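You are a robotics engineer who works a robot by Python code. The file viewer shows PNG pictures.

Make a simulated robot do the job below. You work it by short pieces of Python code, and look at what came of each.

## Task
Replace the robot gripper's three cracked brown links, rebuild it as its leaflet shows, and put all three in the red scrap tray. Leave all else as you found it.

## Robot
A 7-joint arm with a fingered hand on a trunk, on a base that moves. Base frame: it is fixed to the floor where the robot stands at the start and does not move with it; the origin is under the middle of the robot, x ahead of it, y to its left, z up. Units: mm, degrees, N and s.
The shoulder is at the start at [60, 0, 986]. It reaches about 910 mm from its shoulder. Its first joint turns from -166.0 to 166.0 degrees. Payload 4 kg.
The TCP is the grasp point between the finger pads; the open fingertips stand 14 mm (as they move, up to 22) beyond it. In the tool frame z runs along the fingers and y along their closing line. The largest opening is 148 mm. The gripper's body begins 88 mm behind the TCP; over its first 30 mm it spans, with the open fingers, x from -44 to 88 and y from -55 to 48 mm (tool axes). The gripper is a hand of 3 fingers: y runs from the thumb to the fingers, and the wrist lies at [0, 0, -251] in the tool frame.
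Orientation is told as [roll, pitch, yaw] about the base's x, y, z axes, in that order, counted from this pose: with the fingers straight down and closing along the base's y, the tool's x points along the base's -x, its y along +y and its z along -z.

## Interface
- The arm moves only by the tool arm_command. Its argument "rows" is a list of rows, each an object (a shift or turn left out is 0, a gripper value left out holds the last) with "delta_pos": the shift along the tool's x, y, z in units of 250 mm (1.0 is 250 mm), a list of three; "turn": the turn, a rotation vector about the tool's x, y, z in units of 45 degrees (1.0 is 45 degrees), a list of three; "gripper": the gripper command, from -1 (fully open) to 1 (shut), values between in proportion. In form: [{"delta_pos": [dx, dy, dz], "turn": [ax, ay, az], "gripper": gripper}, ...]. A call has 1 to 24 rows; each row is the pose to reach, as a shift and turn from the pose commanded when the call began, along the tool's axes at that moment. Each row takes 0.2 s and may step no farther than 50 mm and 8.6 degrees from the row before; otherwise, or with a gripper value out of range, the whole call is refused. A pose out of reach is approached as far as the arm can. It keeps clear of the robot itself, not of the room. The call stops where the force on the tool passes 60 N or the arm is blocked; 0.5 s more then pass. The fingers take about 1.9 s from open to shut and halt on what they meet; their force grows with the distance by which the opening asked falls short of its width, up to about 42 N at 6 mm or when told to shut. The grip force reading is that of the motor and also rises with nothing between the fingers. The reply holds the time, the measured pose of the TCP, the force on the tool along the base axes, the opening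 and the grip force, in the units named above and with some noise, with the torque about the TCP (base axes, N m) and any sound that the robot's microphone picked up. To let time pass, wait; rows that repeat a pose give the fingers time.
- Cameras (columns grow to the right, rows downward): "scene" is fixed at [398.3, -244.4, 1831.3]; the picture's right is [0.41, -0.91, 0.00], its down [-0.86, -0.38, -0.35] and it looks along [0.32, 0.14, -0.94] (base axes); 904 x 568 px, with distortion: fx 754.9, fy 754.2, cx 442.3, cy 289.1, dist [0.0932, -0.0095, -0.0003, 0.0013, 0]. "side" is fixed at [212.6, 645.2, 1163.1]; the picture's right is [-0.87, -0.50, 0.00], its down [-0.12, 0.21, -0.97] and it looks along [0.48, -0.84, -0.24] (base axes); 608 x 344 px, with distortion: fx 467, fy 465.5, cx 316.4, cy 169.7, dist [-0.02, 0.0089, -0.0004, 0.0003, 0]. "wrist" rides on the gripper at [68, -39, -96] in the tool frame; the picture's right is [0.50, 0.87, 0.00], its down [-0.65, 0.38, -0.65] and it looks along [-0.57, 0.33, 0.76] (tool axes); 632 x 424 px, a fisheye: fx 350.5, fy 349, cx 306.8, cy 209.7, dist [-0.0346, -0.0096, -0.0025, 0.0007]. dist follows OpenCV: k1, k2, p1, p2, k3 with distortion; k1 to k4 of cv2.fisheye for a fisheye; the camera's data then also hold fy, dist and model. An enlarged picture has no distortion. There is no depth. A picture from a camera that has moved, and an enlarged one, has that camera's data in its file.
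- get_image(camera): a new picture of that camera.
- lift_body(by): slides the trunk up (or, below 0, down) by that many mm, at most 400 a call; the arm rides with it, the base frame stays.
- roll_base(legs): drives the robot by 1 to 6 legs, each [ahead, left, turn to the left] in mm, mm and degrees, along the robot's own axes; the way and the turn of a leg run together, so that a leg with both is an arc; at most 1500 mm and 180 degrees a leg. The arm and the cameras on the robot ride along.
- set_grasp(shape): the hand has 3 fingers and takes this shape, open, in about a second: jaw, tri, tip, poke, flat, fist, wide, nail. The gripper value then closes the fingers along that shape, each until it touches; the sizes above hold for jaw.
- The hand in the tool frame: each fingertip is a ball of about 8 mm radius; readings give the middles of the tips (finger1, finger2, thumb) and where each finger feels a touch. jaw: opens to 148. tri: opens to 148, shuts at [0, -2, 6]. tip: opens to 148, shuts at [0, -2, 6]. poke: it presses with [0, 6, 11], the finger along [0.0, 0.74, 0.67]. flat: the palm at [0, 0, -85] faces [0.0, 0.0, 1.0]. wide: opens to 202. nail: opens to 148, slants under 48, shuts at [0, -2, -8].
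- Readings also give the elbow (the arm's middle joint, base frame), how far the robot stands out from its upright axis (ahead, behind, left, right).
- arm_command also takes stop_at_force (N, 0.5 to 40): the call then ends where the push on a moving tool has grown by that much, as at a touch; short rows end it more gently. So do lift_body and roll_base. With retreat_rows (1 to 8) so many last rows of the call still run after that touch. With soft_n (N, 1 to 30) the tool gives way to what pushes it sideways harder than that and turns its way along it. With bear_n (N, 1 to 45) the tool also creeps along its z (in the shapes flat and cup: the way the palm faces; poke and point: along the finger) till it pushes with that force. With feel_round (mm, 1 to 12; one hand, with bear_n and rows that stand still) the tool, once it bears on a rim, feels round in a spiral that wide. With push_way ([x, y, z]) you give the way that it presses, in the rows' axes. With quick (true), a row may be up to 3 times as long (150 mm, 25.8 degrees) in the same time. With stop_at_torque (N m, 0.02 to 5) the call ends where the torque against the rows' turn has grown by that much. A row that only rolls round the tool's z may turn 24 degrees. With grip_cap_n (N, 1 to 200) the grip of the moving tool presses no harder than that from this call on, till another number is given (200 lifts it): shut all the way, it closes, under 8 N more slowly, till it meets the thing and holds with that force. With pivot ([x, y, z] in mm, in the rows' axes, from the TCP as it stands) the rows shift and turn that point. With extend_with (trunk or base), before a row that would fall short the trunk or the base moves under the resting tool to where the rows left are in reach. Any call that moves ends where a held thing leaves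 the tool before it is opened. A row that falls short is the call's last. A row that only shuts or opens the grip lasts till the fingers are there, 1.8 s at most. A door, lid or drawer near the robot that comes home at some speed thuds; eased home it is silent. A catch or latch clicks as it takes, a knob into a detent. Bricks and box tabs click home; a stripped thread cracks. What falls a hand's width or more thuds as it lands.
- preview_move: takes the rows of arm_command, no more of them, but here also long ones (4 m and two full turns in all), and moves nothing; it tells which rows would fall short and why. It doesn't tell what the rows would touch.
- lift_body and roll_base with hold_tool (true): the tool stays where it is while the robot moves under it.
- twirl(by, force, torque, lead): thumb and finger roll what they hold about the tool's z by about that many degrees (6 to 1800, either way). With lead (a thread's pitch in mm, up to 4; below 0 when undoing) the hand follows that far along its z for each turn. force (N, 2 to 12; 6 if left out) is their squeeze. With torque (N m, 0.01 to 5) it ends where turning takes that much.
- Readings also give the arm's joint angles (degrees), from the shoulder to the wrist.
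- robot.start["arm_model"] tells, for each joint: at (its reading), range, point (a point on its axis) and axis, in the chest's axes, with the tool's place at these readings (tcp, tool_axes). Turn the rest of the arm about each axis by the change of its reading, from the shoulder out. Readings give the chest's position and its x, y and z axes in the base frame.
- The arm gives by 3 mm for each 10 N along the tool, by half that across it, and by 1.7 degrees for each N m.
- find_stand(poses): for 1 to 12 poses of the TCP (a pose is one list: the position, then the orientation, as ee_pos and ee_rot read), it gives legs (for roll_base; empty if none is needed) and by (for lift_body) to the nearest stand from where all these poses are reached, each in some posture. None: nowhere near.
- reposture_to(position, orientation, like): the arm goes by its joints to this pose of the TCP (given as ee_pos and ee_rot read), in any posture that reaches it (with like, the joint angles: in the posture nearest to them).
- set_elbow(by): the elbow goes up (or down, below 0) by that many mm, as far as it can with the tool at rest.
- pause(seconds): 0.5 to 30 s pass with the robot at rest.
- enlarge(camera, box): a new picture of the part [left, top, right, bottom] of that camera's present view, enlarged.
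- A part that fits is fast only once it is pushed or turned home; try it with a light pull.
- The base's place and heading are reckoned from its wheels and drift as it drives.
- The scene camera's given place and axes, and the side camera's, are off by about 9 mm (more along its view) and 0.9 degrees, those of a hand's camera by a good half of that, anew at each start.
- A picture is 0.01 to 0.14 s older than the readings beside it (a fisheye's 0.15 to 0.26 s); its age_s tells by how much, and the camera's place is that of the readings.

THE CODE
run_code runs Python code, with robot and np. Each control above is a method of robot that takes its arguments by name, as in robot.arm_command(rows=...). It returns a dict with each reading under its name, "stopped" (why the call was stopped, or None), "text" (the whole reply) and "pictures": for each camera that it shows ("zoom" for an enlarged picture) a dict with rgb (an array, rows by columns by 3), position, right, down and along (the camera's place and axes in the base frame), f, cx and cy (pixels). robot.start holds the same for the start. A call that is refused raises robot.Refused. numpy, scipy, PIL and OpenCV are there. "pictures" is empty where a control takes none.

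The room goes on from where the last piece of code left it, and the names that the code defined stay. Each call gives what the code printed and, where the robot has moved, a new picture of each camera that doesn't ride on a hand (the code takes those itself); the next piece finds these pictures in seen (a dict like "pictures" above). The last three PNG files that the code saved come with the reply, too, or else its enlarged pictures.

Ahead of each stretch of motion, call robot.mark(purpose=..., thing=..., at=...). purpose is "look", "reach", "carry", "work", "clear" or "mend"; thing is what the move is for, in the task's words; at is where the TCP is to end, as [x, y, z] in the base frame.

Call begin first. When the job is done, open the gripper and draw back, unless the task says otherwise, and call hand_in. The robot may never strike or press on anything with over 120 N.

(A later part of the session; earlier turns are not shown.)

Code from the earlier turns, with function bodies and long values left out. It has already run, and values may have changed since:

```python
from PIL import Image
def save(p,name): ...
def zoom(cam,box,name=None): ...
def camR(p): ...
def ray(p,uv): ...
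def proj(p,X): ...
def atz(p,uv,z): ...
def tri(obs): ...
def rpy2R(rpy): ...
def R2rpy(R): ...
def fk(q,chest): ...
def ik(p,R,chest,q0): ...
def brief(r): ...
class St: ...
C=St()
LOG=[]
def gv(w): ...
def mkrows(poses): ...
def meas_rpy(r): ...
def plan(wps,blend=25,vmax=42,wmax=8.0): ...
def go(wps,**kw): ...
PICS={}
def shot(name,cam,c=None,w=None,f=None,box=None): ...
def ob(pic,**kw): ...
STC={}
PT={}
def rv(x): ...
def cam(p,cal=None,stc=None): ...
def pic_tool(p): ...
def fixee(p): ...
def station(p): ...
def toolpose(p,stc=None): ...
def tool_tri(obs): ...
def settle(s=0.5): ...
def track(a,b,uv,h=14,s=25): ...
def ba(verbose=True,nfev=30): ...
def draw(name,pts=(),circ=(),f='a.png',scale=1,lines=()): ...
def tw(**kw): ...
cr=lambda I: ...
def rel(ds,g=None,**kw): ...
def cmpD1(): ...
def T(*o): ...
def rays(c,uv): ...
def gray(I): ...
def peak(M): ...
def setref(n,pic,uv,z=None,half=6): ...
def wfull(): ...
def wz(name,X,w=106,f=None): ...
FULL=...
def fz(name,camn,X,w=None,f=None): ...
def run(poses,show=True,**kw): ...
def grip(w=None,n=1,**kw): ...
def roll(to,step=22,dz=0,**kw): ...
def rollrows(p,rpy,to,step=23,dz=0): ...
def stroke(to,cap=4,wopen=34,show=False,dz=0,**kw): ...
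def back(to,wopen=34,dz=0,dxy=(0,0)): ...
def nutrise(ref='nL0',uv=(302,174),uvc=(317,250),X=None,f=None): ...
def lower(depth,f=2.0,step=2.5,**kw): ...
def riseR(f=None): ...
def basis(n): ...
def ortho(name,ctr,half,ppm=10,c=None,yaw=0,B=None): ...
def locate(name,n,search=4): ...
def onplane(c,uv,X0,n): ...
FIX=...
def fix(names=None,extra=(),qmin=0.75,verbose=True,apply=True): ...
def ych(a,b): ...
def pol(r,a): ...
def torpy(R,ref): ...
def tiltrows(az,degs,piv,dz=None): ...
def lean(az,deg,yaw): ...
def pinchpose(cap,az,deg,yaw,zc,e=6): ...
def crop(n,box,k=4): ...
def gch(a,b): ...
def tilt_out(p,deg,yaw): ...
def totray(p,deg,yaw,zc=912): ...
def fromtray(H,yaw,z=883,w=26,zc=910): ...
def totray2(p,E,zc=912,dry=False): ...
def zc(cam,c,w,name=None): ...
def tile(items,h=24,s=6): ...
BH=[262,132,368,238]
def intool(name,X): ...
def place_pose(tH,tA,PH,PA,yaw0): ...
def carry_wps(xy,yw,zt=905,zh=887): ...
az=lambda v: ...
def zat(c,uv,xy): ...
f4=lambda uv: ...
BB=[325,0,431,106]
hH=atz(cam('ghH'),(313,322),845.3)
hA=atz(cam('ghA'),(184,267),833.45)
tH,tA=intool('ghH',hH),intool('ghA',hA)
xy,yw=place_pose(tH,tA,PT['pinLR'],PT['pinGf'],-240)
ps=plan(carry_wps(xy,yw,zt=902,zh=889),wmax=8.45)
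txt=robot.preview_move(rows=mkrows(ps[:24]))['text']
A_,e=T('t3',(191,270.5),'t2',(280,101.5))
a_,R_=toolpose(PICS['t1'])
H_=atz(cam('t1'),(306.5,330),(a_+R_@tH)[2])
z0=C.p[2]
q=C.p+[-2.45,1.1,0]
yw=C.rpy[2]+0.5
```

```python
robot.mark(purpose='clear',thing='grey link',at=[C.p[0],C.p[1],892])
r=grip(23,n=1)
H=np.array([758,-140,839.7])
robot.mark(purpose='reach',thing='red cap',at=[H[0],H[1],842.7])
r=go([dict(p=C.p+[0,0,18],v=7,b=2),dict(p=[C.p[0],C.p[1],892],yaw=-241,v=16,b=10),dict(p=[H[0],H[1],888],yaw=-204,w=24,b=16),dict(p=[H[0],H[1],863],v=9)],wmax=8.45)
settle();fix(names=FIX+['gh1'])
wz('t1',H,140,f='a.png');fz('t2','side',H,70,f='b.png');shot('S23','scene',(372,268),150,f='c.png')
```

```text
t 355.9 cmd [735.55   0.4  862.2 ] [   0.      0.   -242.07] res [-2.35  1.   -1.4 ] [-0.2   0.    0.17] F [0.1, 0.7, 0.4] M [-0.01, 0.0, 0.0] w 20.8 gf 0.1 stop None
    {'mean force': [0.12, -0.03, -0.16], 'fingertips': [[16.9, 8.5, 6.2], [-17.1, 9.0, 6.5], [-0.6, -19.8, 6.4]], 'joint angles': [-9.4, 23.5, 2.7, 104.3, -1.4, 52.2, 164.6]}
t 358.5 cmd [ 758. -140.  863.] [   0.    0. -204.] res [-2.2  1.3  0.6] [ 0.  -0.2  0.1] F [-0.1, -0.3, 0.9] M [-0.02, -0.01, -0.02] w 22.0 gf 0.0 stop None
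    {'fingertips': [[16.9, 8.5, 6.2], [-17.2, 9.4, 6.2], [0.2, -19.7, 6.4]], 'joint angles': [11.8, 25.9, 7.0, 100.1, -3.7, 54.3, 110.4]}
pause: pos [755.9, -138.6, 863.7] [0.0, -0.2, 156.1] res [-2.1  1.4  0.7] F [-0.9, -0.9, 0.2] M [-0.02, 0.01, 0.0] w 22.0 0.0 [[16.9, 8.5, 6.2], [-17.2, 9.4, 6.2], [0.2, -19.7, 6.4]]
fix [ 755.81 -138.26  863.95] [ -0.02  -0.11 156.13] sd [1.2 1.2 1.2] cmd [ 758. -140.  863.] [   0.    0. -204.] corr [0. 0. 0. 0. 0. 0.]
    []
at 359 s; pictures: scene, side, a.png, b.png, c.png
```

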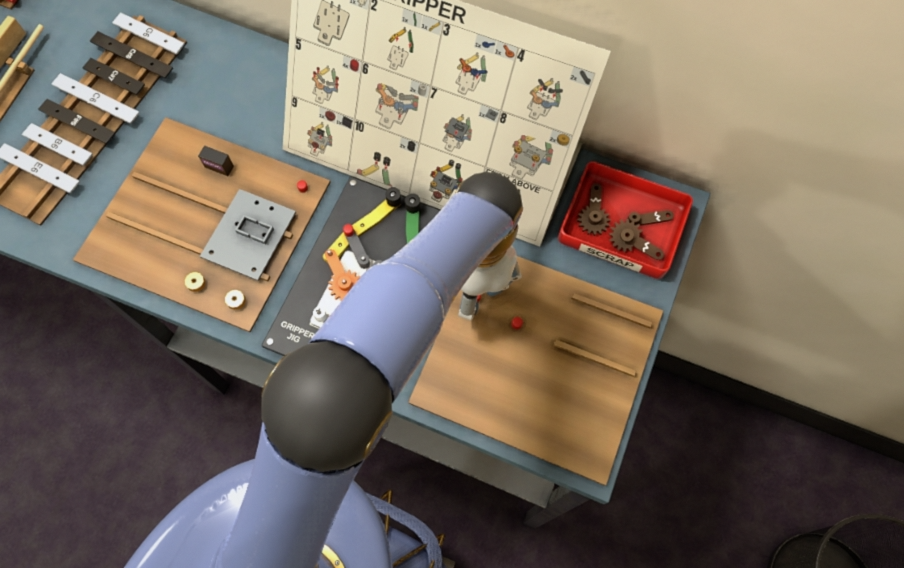

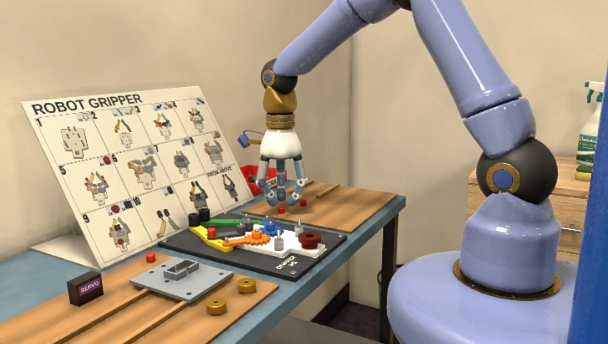

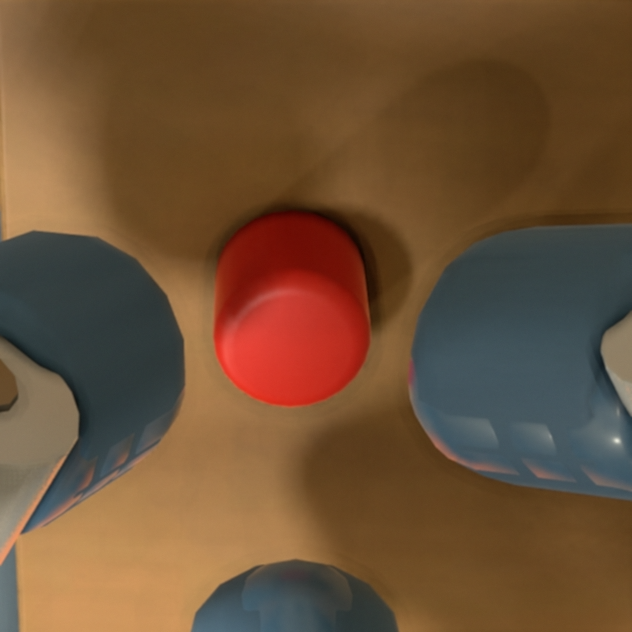

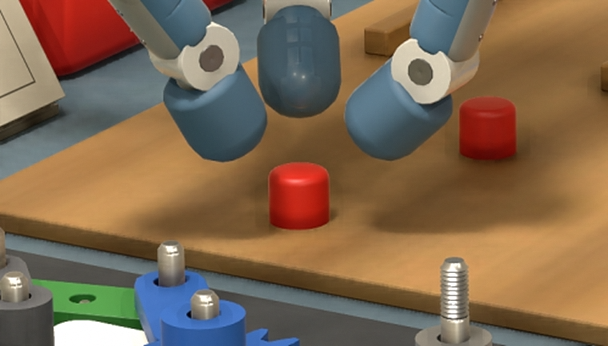

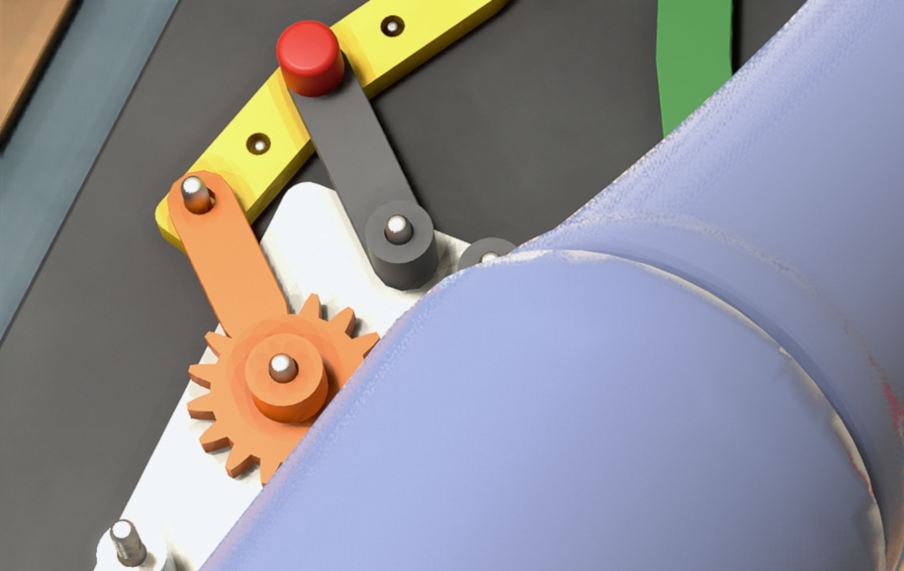

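```python
PT['cap1']=atz(cam('t2'),(299,170.5),839.7);PT['cap2']=atz(cam('t2'),(487,103.5),839.7);print(PT['cap1'],PT['cap2'],atz(cam('t1'),(292,343),839.7))
shot('t0','wrist',f='a.png');wfull()
ims=[]
for n in ['pinGr','pinGf','cap2']:
    wz('x'+n,PT[n],106);draw('x'+n,pts=[PT[n]],f='x.png');ims.append(np.asarray(Image.open('x.png')));print(n,proj(cam('x'+n),PT[n]))
Image.fromarray(np.hstack(ims)).save('b.png')
```

```text
[ 758.74 -140.32  839.7 ] [ 746.66 -208.98  839.7 ] [ 757.   -138.18  839.7 ]
pinGr [358.91 316.91]
pinGf [394.48 360.38]
cap2 [277.   326.46]
at 359 s; pictures: a.png, x.png, b.png
```

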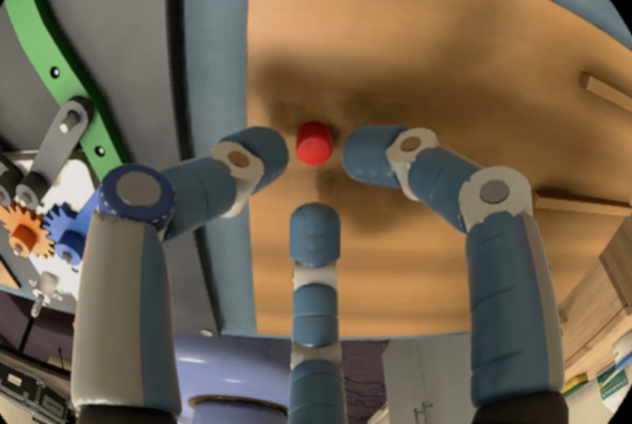

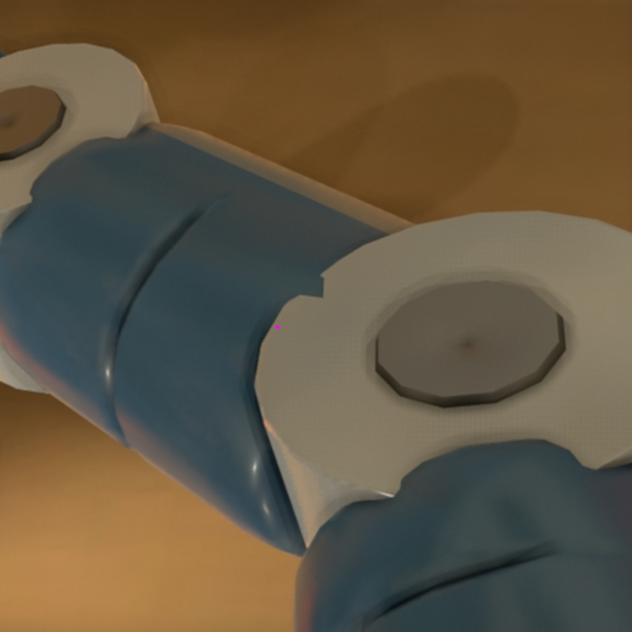

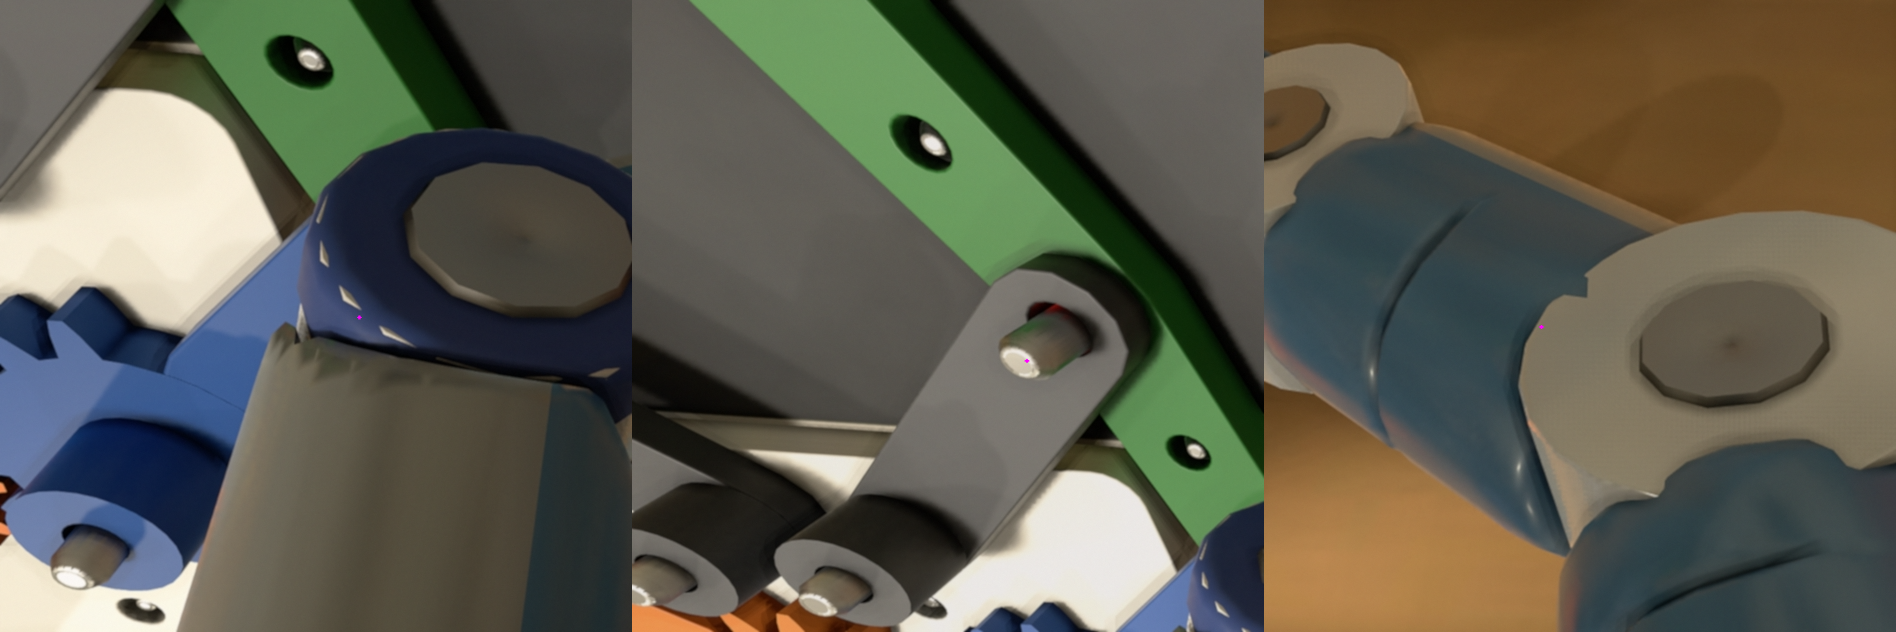

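```python
fix(extra=[('xpinGf','pinGf',(386,359)),('xpinGf','pinLR',(185,601)),('xpinGr','pinGR',(71,578))])
H,e=T('t1',(292,343),'t2',(299,170.5));print(H,e,atz(cam('t1'),(292,343),839.7))
H=atz(cam('t1'),(292,343),839.7)
r=go([dict(p=[H[0],H[1],855],yaw=-204,v=7,b=2),dict(p=[H[0],H[1],842.9],v=6)])
settle();shot('t1','wrist',box=BH,f='a.png');fz('t2','side',H,70,f='b.png')
```

```text
fix [ 755.61 -139.04  863.75] [ -0.02  -0.11 156.15] sd [0.44 0.53 0.53] cmd [ 758. -140.  863.] [   0.    0. -204.] corr [-0.2  -0.79 -0.2   0.   -0.01  0.01]
    [('pinGf', 1.0, 0.0), ('pinLR', 1.0, 0.2), ('pinGR', 1.0, 0.2)]
[ 757.51 -138.78  840.44] [0.15, 0.15] [ 756.92 -138.95  839.7 ]
t 360.3 cmd [ 756.92 -138.95  842.9 ] [   0.    0. -204.] res [-0.02 -0.75 -2.2 ] [ 0.  -0.2  0.1] F [-1.5, 0.3, 2.6] M [-0.02, 0.08, -0.04] w 22.4 gf 0.0 stop None
    {'fingertips': [[16.9, 8.5, 6.2], [-17.2, 9.4, 6.2], [0.2, -19.7, 6.4]], 'touch': [None, [-15.8, 8.7, 15.6], None], 'joint angles': [11.5, 28.1, 6.6, 100.8, -3.9, 51.5, 110.5]}
pause: pos [757.1, -139.6, 840.5] [0.0, -0.2, 156.1] res [ 0.18 -0.65 -2.4 ] F [0.2, 0.6, 0.9] M [0.01, -0.02, 0.02] w 23.0 0.0 [[16.9, 8.5, 6.2], [-17.2, 9.4, 6.2], [0.2, -19.7, 6.4]]
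at 361 s; pictures: scene, side, a.png, b.png
```

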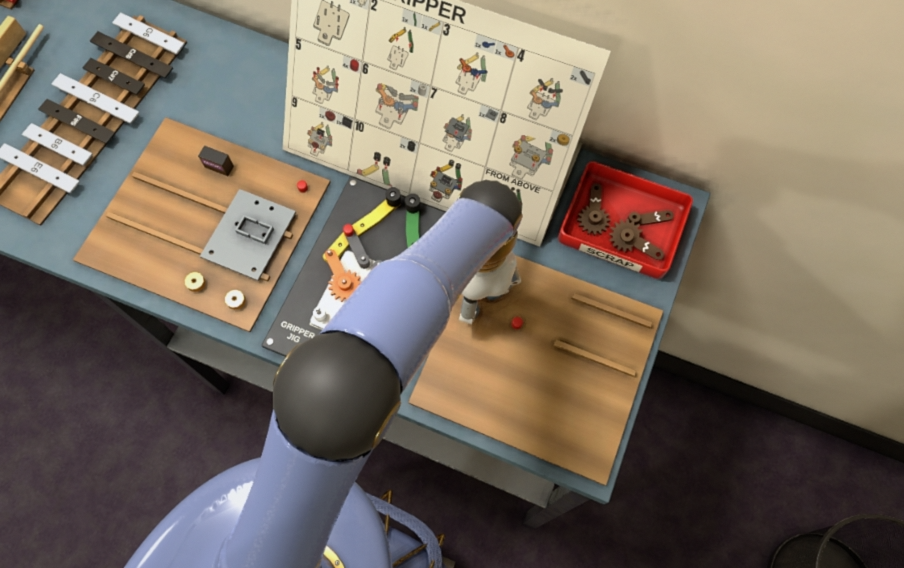

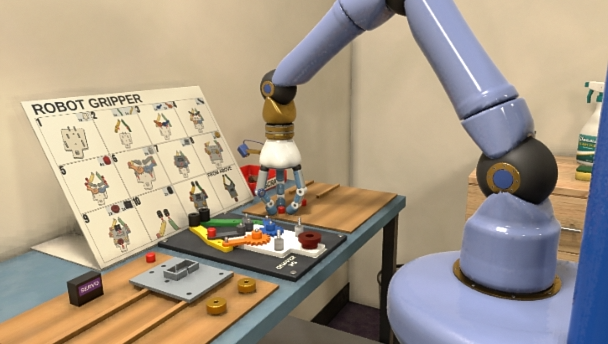

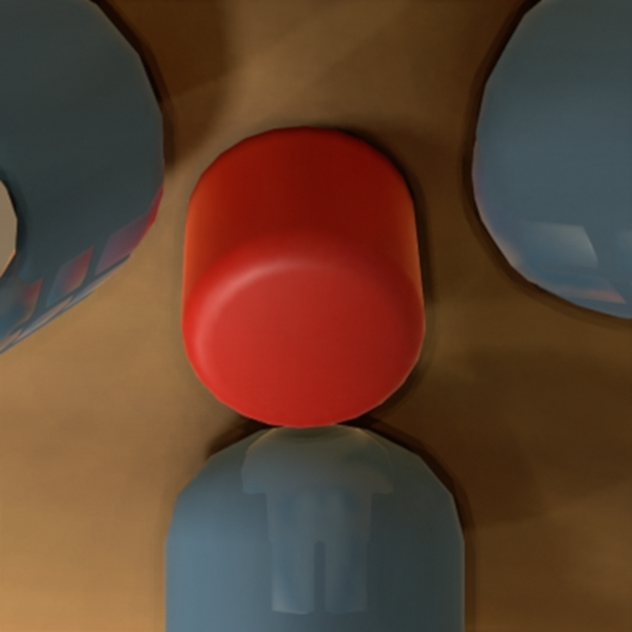

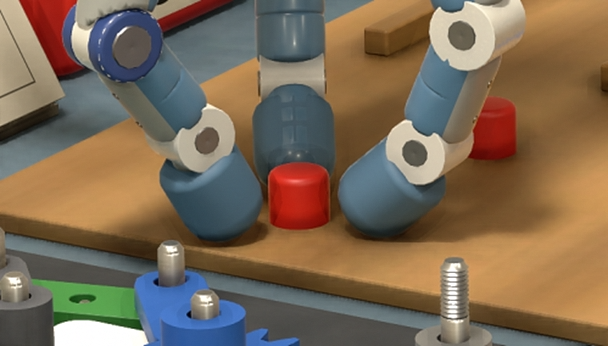

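```python
r=run([(C.p+[0.3,0.8,1.2],C.rpy.copy(),1.0)]*3,grip_cap_n=3.5)
shot('c1a','wrist',box=BH);fz('c1s','side',H,70)
P=PT['pinGf']
robot.mark(purpose='carry',thing='red cap onto the green finger\'s front pin',at=[P[0],P[1],862])
r=go([dict(p=C.p+[0,0,10],v=8,b=3),dict(p=[C.p[0],C.p[1],886],v=18,b=16),dict(p=[P[0],P[1],886],b=8),dict(p=[P[0],P[1],876],v=6)])
settle();fix(names=FIX+['gh1','yh1','yh2'])
shot('t1','wrist',box=BH,f='a.png');fz('t2','side',P+[0,0,5],60,f='b.png');shot('t0','wrist',f='c.png')
```

```text
t 361.8 cmd [ 757.22 -138.15  844.1 ] [   0.    0. -204.] res [ 0.28  0.75 -2.3 ] [ 0.  -0.2  0.1] F [-0.3, 0.2, -0.4] M [0.03, 0.01, -0.03] w 10.3 gf 4.0 stop None
    {'mean force': [0.36, -0.17, 0.52], 'fingertips': [[11.3, 6.9, 5.7], [-13.5, 6.5, 5.5], [0.1, -11.7, 5.6]], 'touch': [[5.9, 3.8, 5.7], [-7.1, 4.8, 6.0], [-0.1, -5.9, 6.2]], 'joint angles': [11.4, 28.0, 6.6, 100.9, -3.9, 51.5, 110.6]}
t 363.8 cmd [771.82 -37.14 876.  ] [   0.    0. -204.] res [ 0.18  0.04 -2.4 ] [ 0.  -0.2  0.1] F [0.9, 0.4, 0.9] M [-0.02, -0.01, 0.0] w 9.9 gf 3.1 stop None
    {'fingertips': [[11.8, 6.0, 6.3], [-13.5, 6.5, 5.5], [0.1, -11.7, 5.6]], 'touch': [[5.5, 3.7, 5.6], [-8.8, 4.8, 6.3], [0.0, -6.4, 5.7]], 'joint angles': [-0.1, 27.5, 7.8, 95.4, -4.2, 57.5, 123.1]}
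pause: pos [771.9, -37.2, 873.7] [0.0, -0.2, 156.1] res [ 0.08 -0.06 -2.3 ] F [0.0, 0.3, 0.3] M [-0.02, 0.02, 0.04] w 9.9 3.8 [[10.3, 7.0, 5.9], [-13.5, 6.5, 5.5], [0.1, -11.7, 5.6]]
fix [772.93 -38.12 875.68] [ -0.01  -0.16 156.1 ] sd [0.54 0.28 0.66] cmd [771.82 -37.14 876.  ] [   0.    0. -204.] corr [ 1.24 -1.08  1.86 -0.01 -0.   -0.05]
    [('gh1', 0.77, 0.5), ('yh2', 0.77, 0.5)]
at 364 s; pictures: scene, side, a.png, b.png, c.png
```

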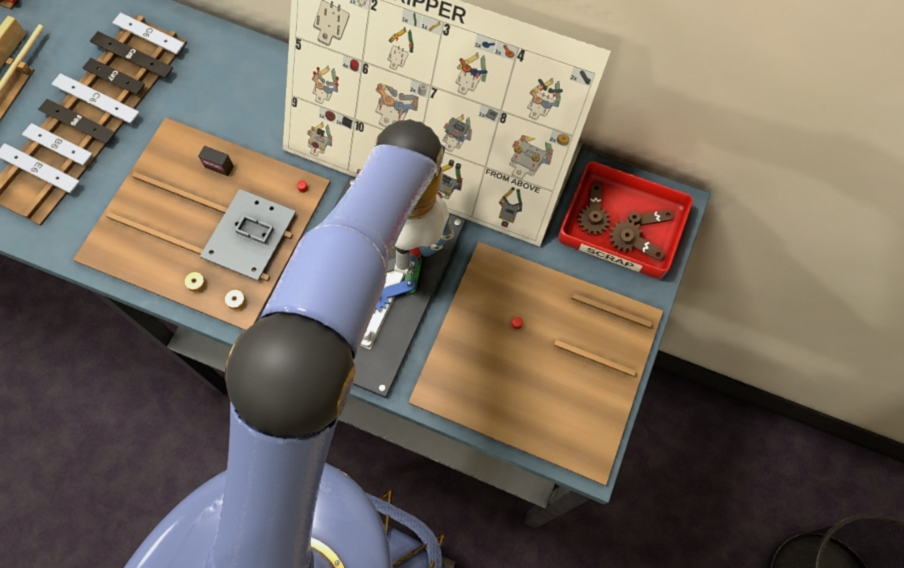

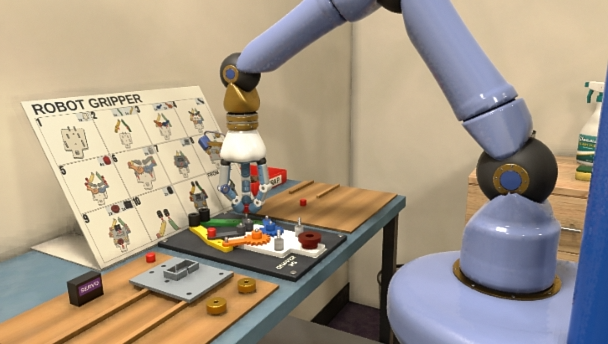

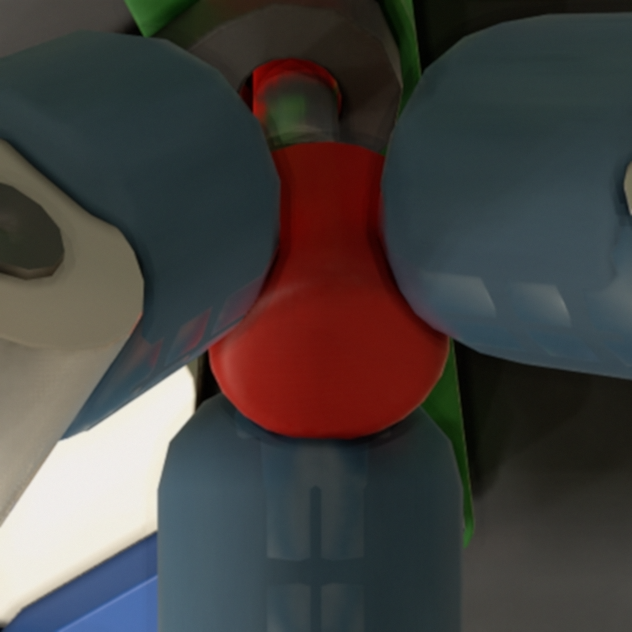

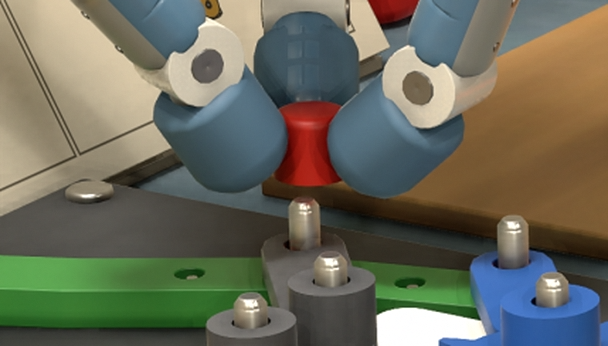

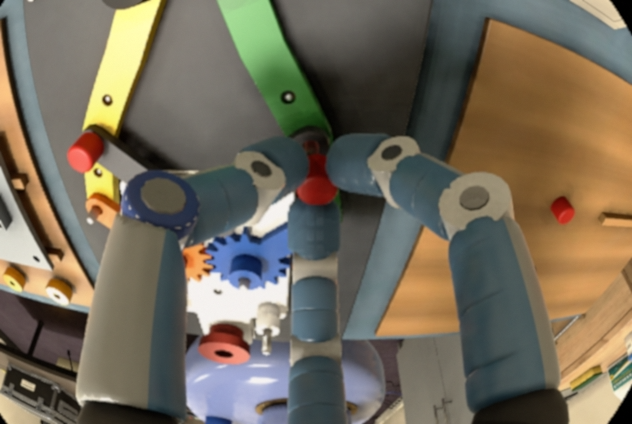

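```python
print(proj(cam('t1'),[PT['pinGf']-[0,0,z_] for z_ in (0,3,6,9)]),proj(cam('t2'),PT['pinGf']))
K,e=T('t1',(329,352),'t2',(310,110.5));print('cap top',K,e)
print('pin',T('t1',(297,128),'t2',(304.3,222)),atz(cam('t2'),(304,200),854.6))
draw('t1',circ=[(K-[0,0,2],7),(K-[0,0,13],7),(PT['pinGf']-[0,0,9],2.5),(PT['pinGf']-[0,0,2],2.5)],f='a.png')
draw('t2',circ=[(K-[0,0,2],7),(K-[0,0,13],7),(PT['pinGf']-[0,0,9],2.5),(PT['pinGf']-[0,0,2],2.5)],f='b.png',scale=2)
```

```text
[[295.06 173.41]
 [294.36 149.35]
 [293.68 126.06]
 [293.02 103.5 ]] [304.57 199.78]
cap top [770.89 -38.95 872.52] [0.18, 0.18]
pin (array([772.39, -37.33, 849.84]), [0.07, 0.07]) [771.85 -36.95 854.6 ]
at 364 s; pictures: a.png, b.png
```

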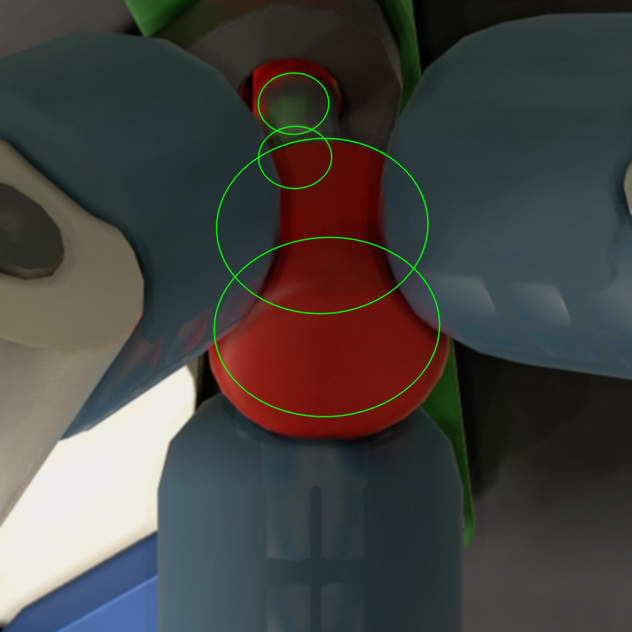

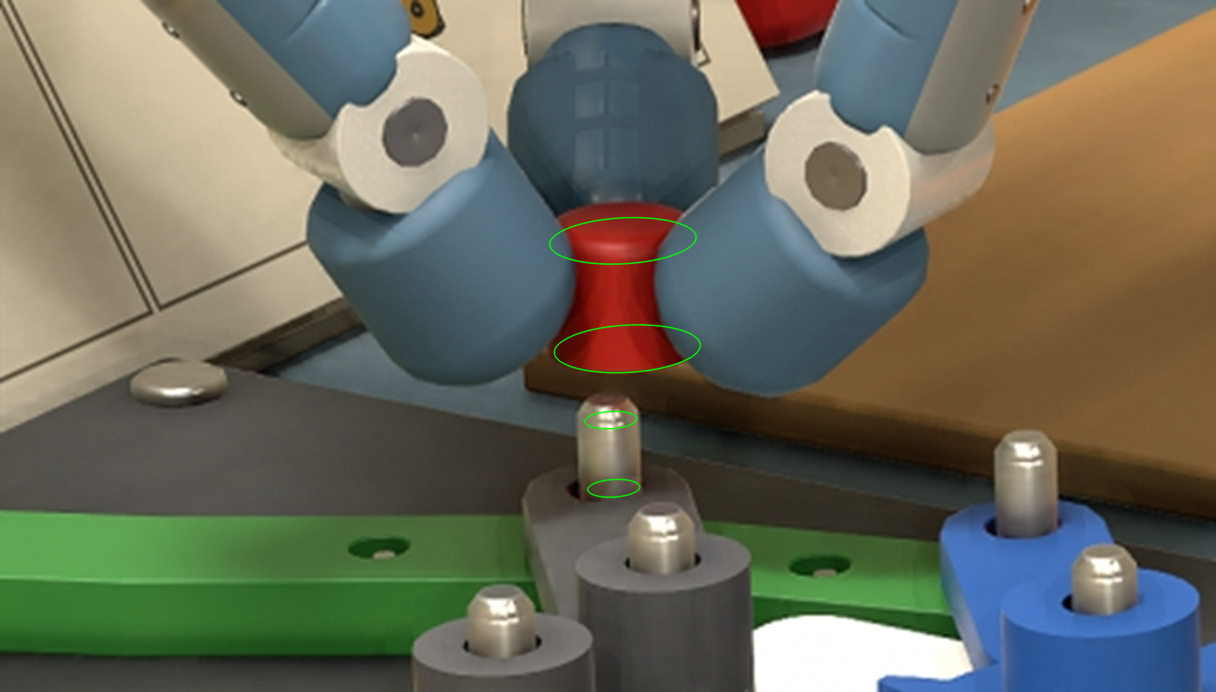

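```python
z0=C.p[2];q=C.p+[1.35,1.7,0]
r=go([dict(p=[q[0],q[1],z0-2.5],v=3,b=0.5),dict(p=[q[0],q[1],864.5],v=3)],stop_at_force=2.5)
fz('t2','side',P+[0,0,0],60,f='a.png')
if not r['stopped']:
    robot.mark(purpose='work',thing='press the red cap home',at=[q[0],q[1],861])
    r=rel([[0,0,-1.2*i] for i in range(1,5)],stop_at_force=9)
    fz('t3','side',P+[0,0,0],60,f='b.png');shot('t1','wrist',box=BH,f='c.png')
```

```text
t 365.7 cmd [774.28 -36.42 864.5 ] [   0.    0. -204.] res [-0.58  1.02 -1.4 ] [ 0.  -0.2  0.1] F [-0.2, 0.0, -0.5] M [0.0, -0.01, 0.0] w 10.1 gf 2.9 stop None
    {'fingertips': [[10.3, 7.0, 5.9], [-13.5, 6.5, 5.5], [0.1, -11.7, 5.6]], 'touch': [[5.1, 5.1, 6.1], [-7.7, 4.9, 6.1], [-0.4, -6.1, 6.1]], 'joint angles': [1.0, 28.7, 9.6, 95.6, -5.5, 56.3, 124.3]}
t 366.9 cmd [774.28 -36.42 859.7 ] [   0.    0. -204.] res [ 0.42  1.12 -0.9 ] [ 0.  -0.1  0.1] F [-0.2, -1.5, 4.4] M [-0.02, 0.01, 0.0] w 9.3 gf 3.6 stop None
    {'fingertips': [[10.3, 7.0, 5.9], [-11.9, 7.7, 5.7], [0.1, -11.7, 5.6]], 'touch': [[5.6, 4.8, 6.0], [-6.8, 5.5, 5.3], [-1.2, -4.7, 5.1]], 'joint angles': [0.8, 29.0, 9.5, 96.0, -5.5, 55.5, 124.5]}
at 367 s; pictures: scene, side, a.png, b.png, c.png
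```

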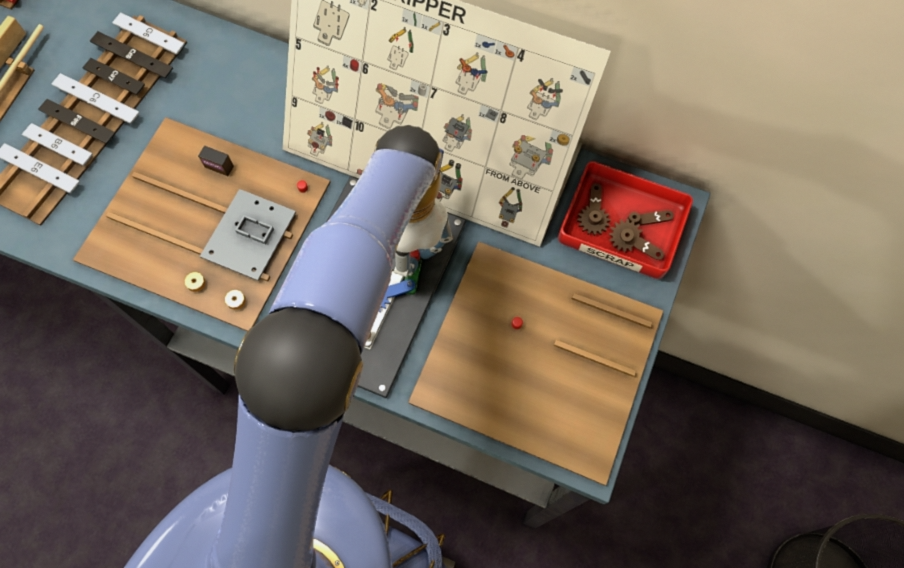

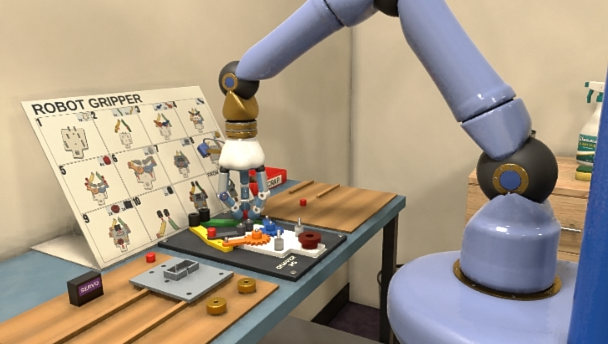

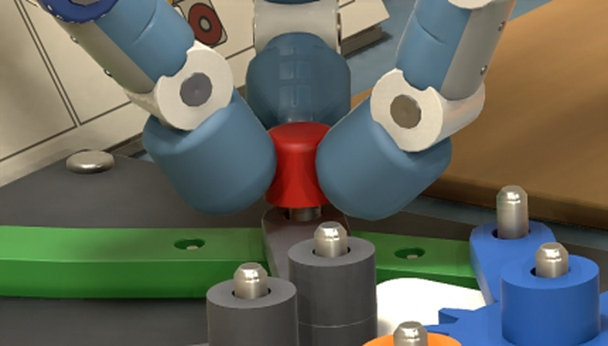

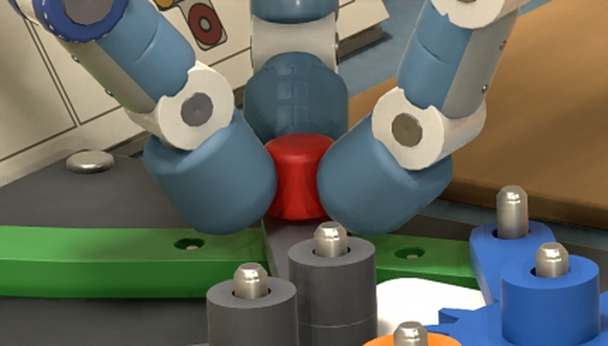

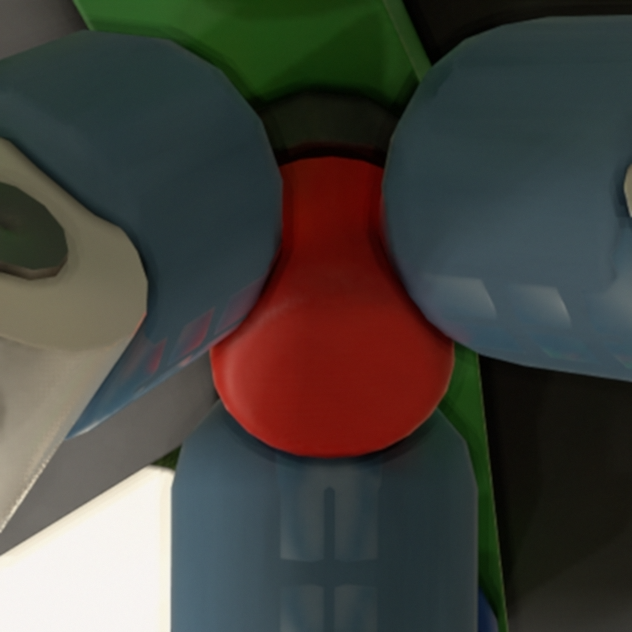

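```python
def capz(name,uv,xy): return zat(cam(name),uv,xy)
print(capz('t3',(301,143.5),[772.2,-37.2]),capz('t2',(299,131.5),[772.2,-37.2]))
shot('t4','side',proj(cam(FULL['side']),np.array([772,-37,852.])),30,f='a.png')
draw('t4',circ=[(np.array([772.3,-37.2,845.5]),7.5),(np.array([772.3,-37.2,858.5]),5.5)],f='a.png',scale=1.5)
save(PICS['cg0'],'b.png')
print(LOG[-1]['r']['text'])
```

```text
[772.39 -37.05 859.87] [772.61 -36.87 862.34]
time_s: 366.9
ee_pos: [774.7, -35.3, 858.8]
ee_rot: [0.0, -0.1, 156.1]
wrist_force: [-0.2, -1.5, 4.4]
moment: [-0.02, 0.01, 0.0]
gripper_width: 9.3
gripper_force: 3.6
shape: jaw
fingertips: [[10.3, 7.0, 5.9], [-11.9, 7.7, 5.7], [0.1, -11.7, 5.6]]
touch: [[5.6, 4.8, 6.0], [-6.8, 5.5, 5.3], [-1.2, -4.7, 5.1]]
joint angles: [0.8, 29.0, 9.5, 96.0, -5.5, 55.5, 124.5]
elbow: [492.2, -84.5, 1262.3]
joints allow a turn about the tool's z of: [100.0, -340.0]
trunk travel left (down, up): [-421.0, 169.0]
robot x, y, heading: [235.4, -84.5, 0.4]
stands out: [645.0, 351.0, 313.0, 314.0]
chest position: [237.0, -87.7, 987.2]
chest axes: [[1.0, -0.0008, 0.0002], [0.0008, 1.0, 0.0001], [-0.0002, -0.0001, 1.0]]
at 367 s; pictures: a.png, b.png
```

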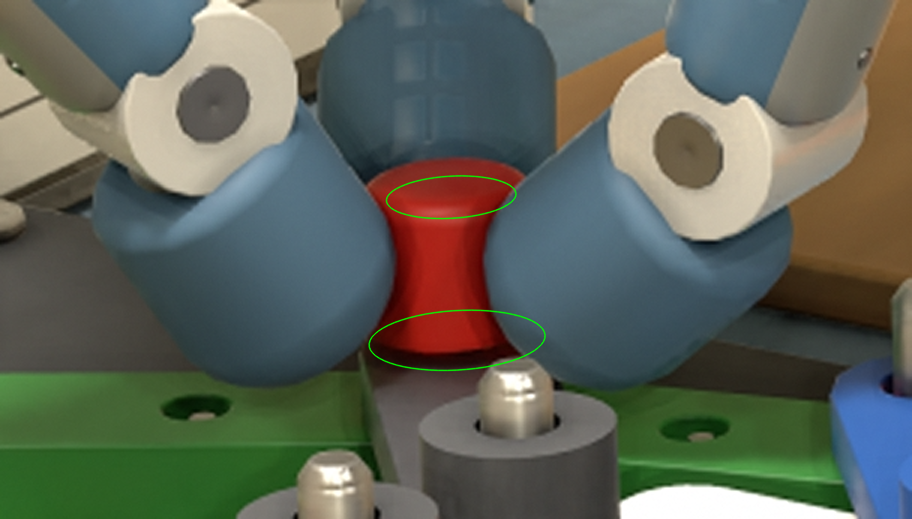

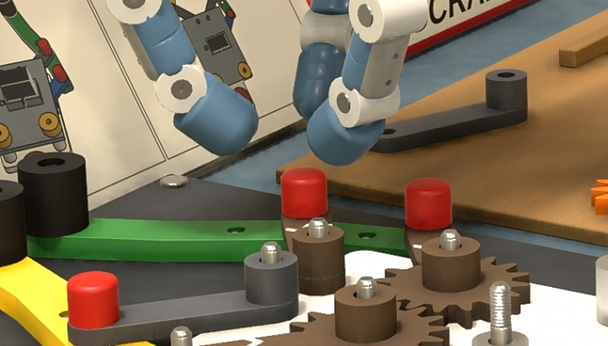

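```python
r=rel([[0,0,0],[0,0,-1],[0,0,-2],[0,0,-3],[0,0,-4]],g=1.0,stop_at_force=8,grip_cap_n=5)
fz('t3','side',P+[0,0,0],60,f='b.png');shot('t1','wrist',box=BH,f='c.png')
```

```text
t 368.2 cmd [774.28 -36.42 855.7 ] [   0.    0. -204.] res [-0.38  0.52  3.2 ] [ 0.  -0.1  0.1] F [-2.7, -1.8, 9.7] M [-0.01, 0.09, 0.02] w 11.1 gf 5.0 stop None
    {'fingertips': [[11.7, 6.1, 5.0], [-11.7, 7.2, 5.2], [0.1, -11.7, 5.6]], 'touch': [[5.5, 3.8, 4.2], [-9.5, 3.8, 9.3], [-0.8, -5.3, 5.3]], 'joint angles': [0.9, 29.3, 9.5, 95.9, -5.5, 55.5, 124.3]}
at 368 s; pictures: scene, side, b.png, c.png
```

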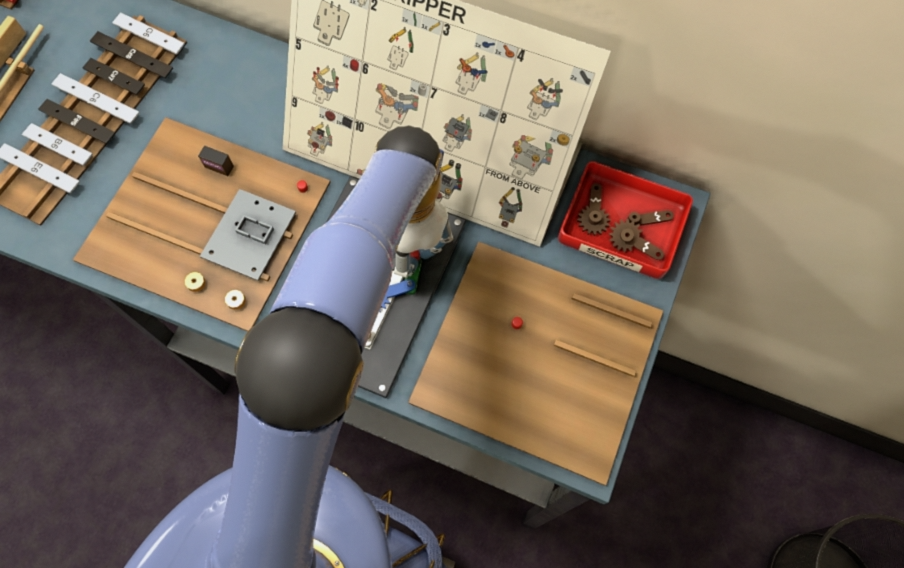

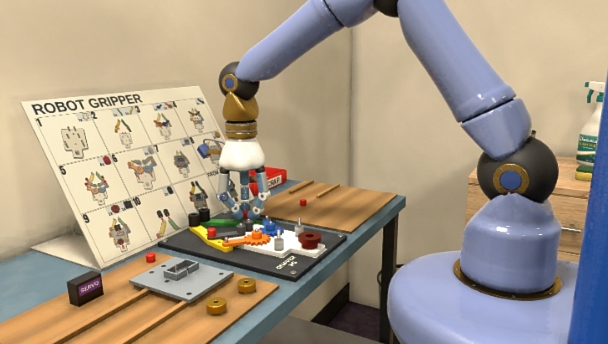

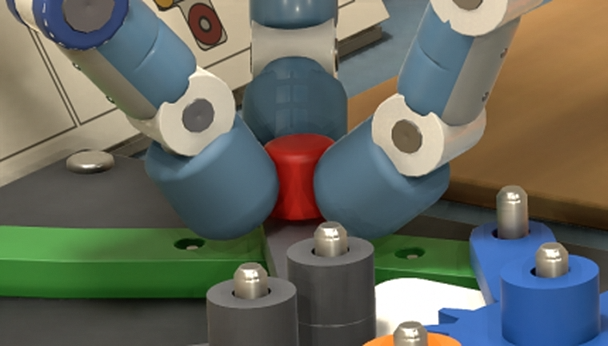

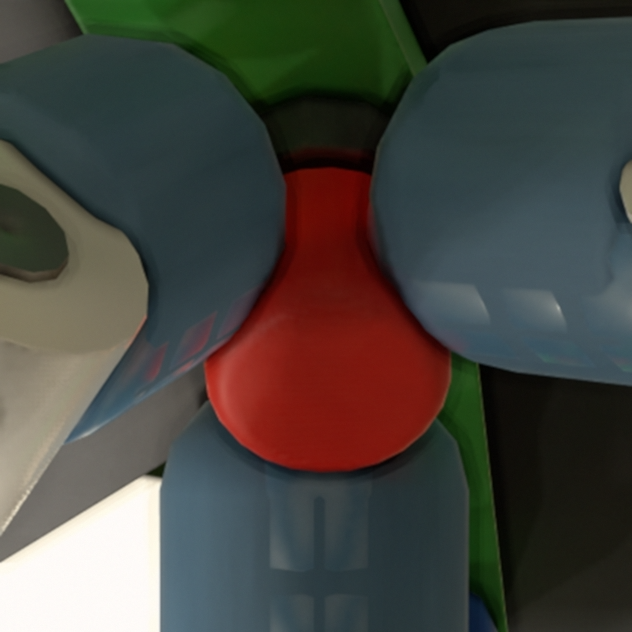

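```python
K=np.array([772.7,-37.1,0]);E=C.rpy.copy()
r=run([(C.p+[0,0,2.5],E,gv(21))],show=False,grip_cap_n=4)
r=run([(C.p.copy(),E,gv(21)),(K+[0.8,0.3,863],E,None),(K+[0,0,871],E,None),(K+[0,0,877.5],E,None),(K+[0,0,877.5],E,1.0)])
fz('t2','side',P+[0,0,5],60,f='a.png');shot('t1','wrist',box=BH,f='c.png')
```

```text
t 371.6 cmd [772.7 -37.1 877.5] [   0.    0. -204.] res [-0.2  0.3 -2.1] [ 0.  -0.2  0.1] F [0.2, 0.5, 0.1] M [-0.01, 0.0, 0.02] w 0.0 gf 4.0 stop None
    {'fingertips': [[7.1, 4.6, 7.5], [-6.2, 4.7, 6.5], [0.9, -5.5, 7.0]], 'joint angles': [0.9, 27.4, 9.4, 95.3, -5.0, 57.9, 123.9], 'heard': 'snap'}
at 372 s; pictures: scene, side, a.png, c.png
```

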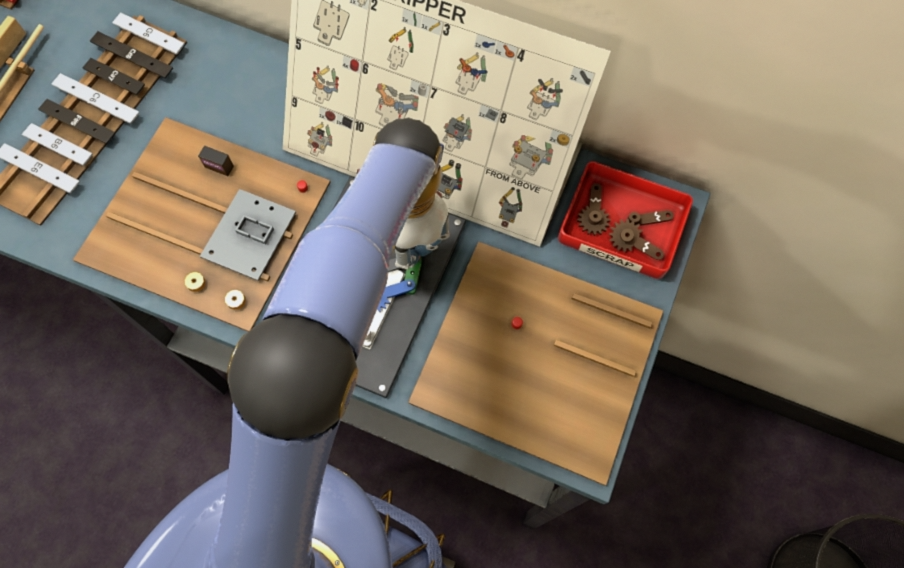

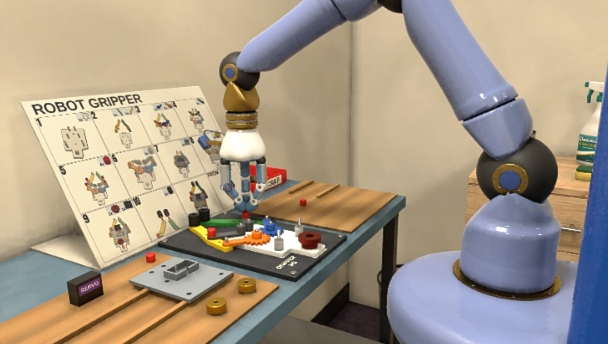

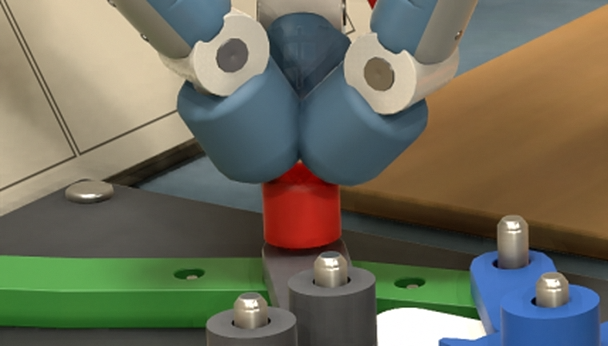

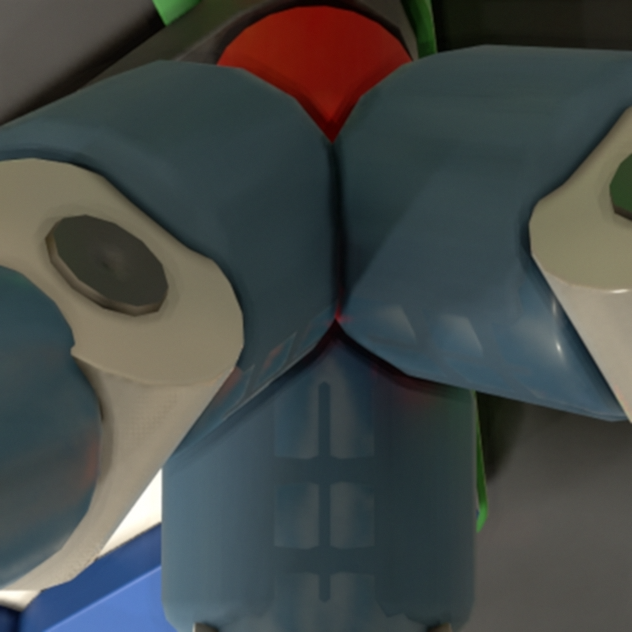

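```python
print([(l['r']['time_s'],l['r'].get('heard')) for l in LOG if l['r'].get('heard')])
print(LOG[-2]['r']['text'][-200:]);print(LOG[-1]['r']['text'][-200:])
shot('t4','side',proj(cam(FULL['side']),np.array([772,-37,852.])),30)
draw('t4',circ=[(np.array([772.3,-37.2,845.5]),7.5),(np.array([772.3,-37.2,858.5]),5.5)],f='a.png',scale=1.5)
fz('t5','side',np.array([760,20,850.]),140,f='b.png')
```

```text
Traceback (most recent call last):
  File "code141", line 1, in <module>
    print([(l['r']['time_s'],l['r'].get('heard')) for l in LOG if l['r'].get('heard')])
                                                                  ^^^^^^^^^^
AttributeError: 'str' object has no attribute 'get'
at 372 s; pictures: none, as the robot has not moved
```

```python
print([(l['r']['time_s'],l['r'].get('heard')) for l in LOG if isinstance(l.get('r'),dict) and l['r'].get('heard')])
print(LOG[-2]['r']['text'][-100:]);print(LOG[-1]['r']['text'][-100:])
shot('t4','side',proj(cam(FULL['side']),np.array([772,-37,852.])),30)
draw('t4',circ=[(np.array([772.3,-37.2,845.5]),7.5),(np.array([772.3,-37.2,858.5]),5.5)],f='a.png',scale=1.5)
fz('t5','side',np.array([760,20,850.]),140,f='b.png')
```

```text
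[(17.6, 'pop'), (216.9, 'pop, pop'), (241.5, 'pop, pop'), (371.6, 'snap')]
 [236.5, -87.1, 986.5]
chest axes: [[1.0, -0.0007, 0.0002], [0.0007, 1.0, 0.0], [-0.0002, 0.0, 1.0]]
.5]
chest axes: [[1.0, -0.0007, -0.0001], [0.0007, 1.0, -0.0001], [0.0001, 0.0001, 1.0]]
heard: snap
at 372 s; pictures: a.png, b.png
```

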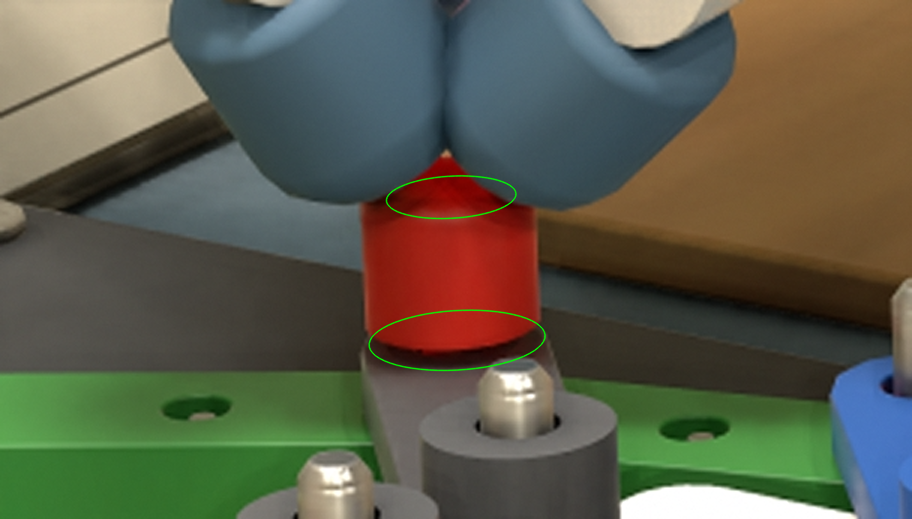

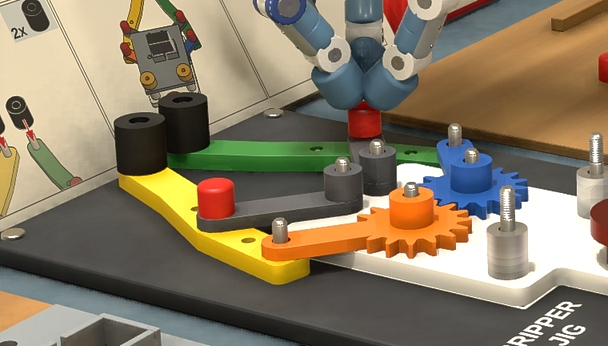

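```python
r=rel([[0,0,-2*i] for i in range(1,7)],stop_at_force=20)
shot('t4','side',proj(cam(FULL['side']),np.array([772,-37,852.])),30)
draw('t4',circ=[(np.array([772.6,-37.0,845.5]),7.5),(np.array([772.6,-37.0,858.5]),5.5)],f='a.png',scale=1.5)
```

```text
t 373.5 cmd [772.7 -37.1 874.8] [   0.    0. -204.] res [-0.6  2.2  0. ] [ 0.  -0.2  0.1] F [-0.2, -0.7, 3.4] M [-0.02, 0.05, 0.01] w 0.0 gf 4.1 stop stopped in row 6: the force on the tool changed by as much as was asked; the commanded pose now lies on the row's line, as far along as the tool got
    {'fingertips': [[6.7, 4.3, 6.1], [-6.2, 4.6, 6.2], [0.9, -5.5, 7.0]], 'joint angles': [0.8, 27.6, 9.2, 95.2, -4.9, 57.7, 123.8]}
at 374 s; pictures: scene, side, a.png
```

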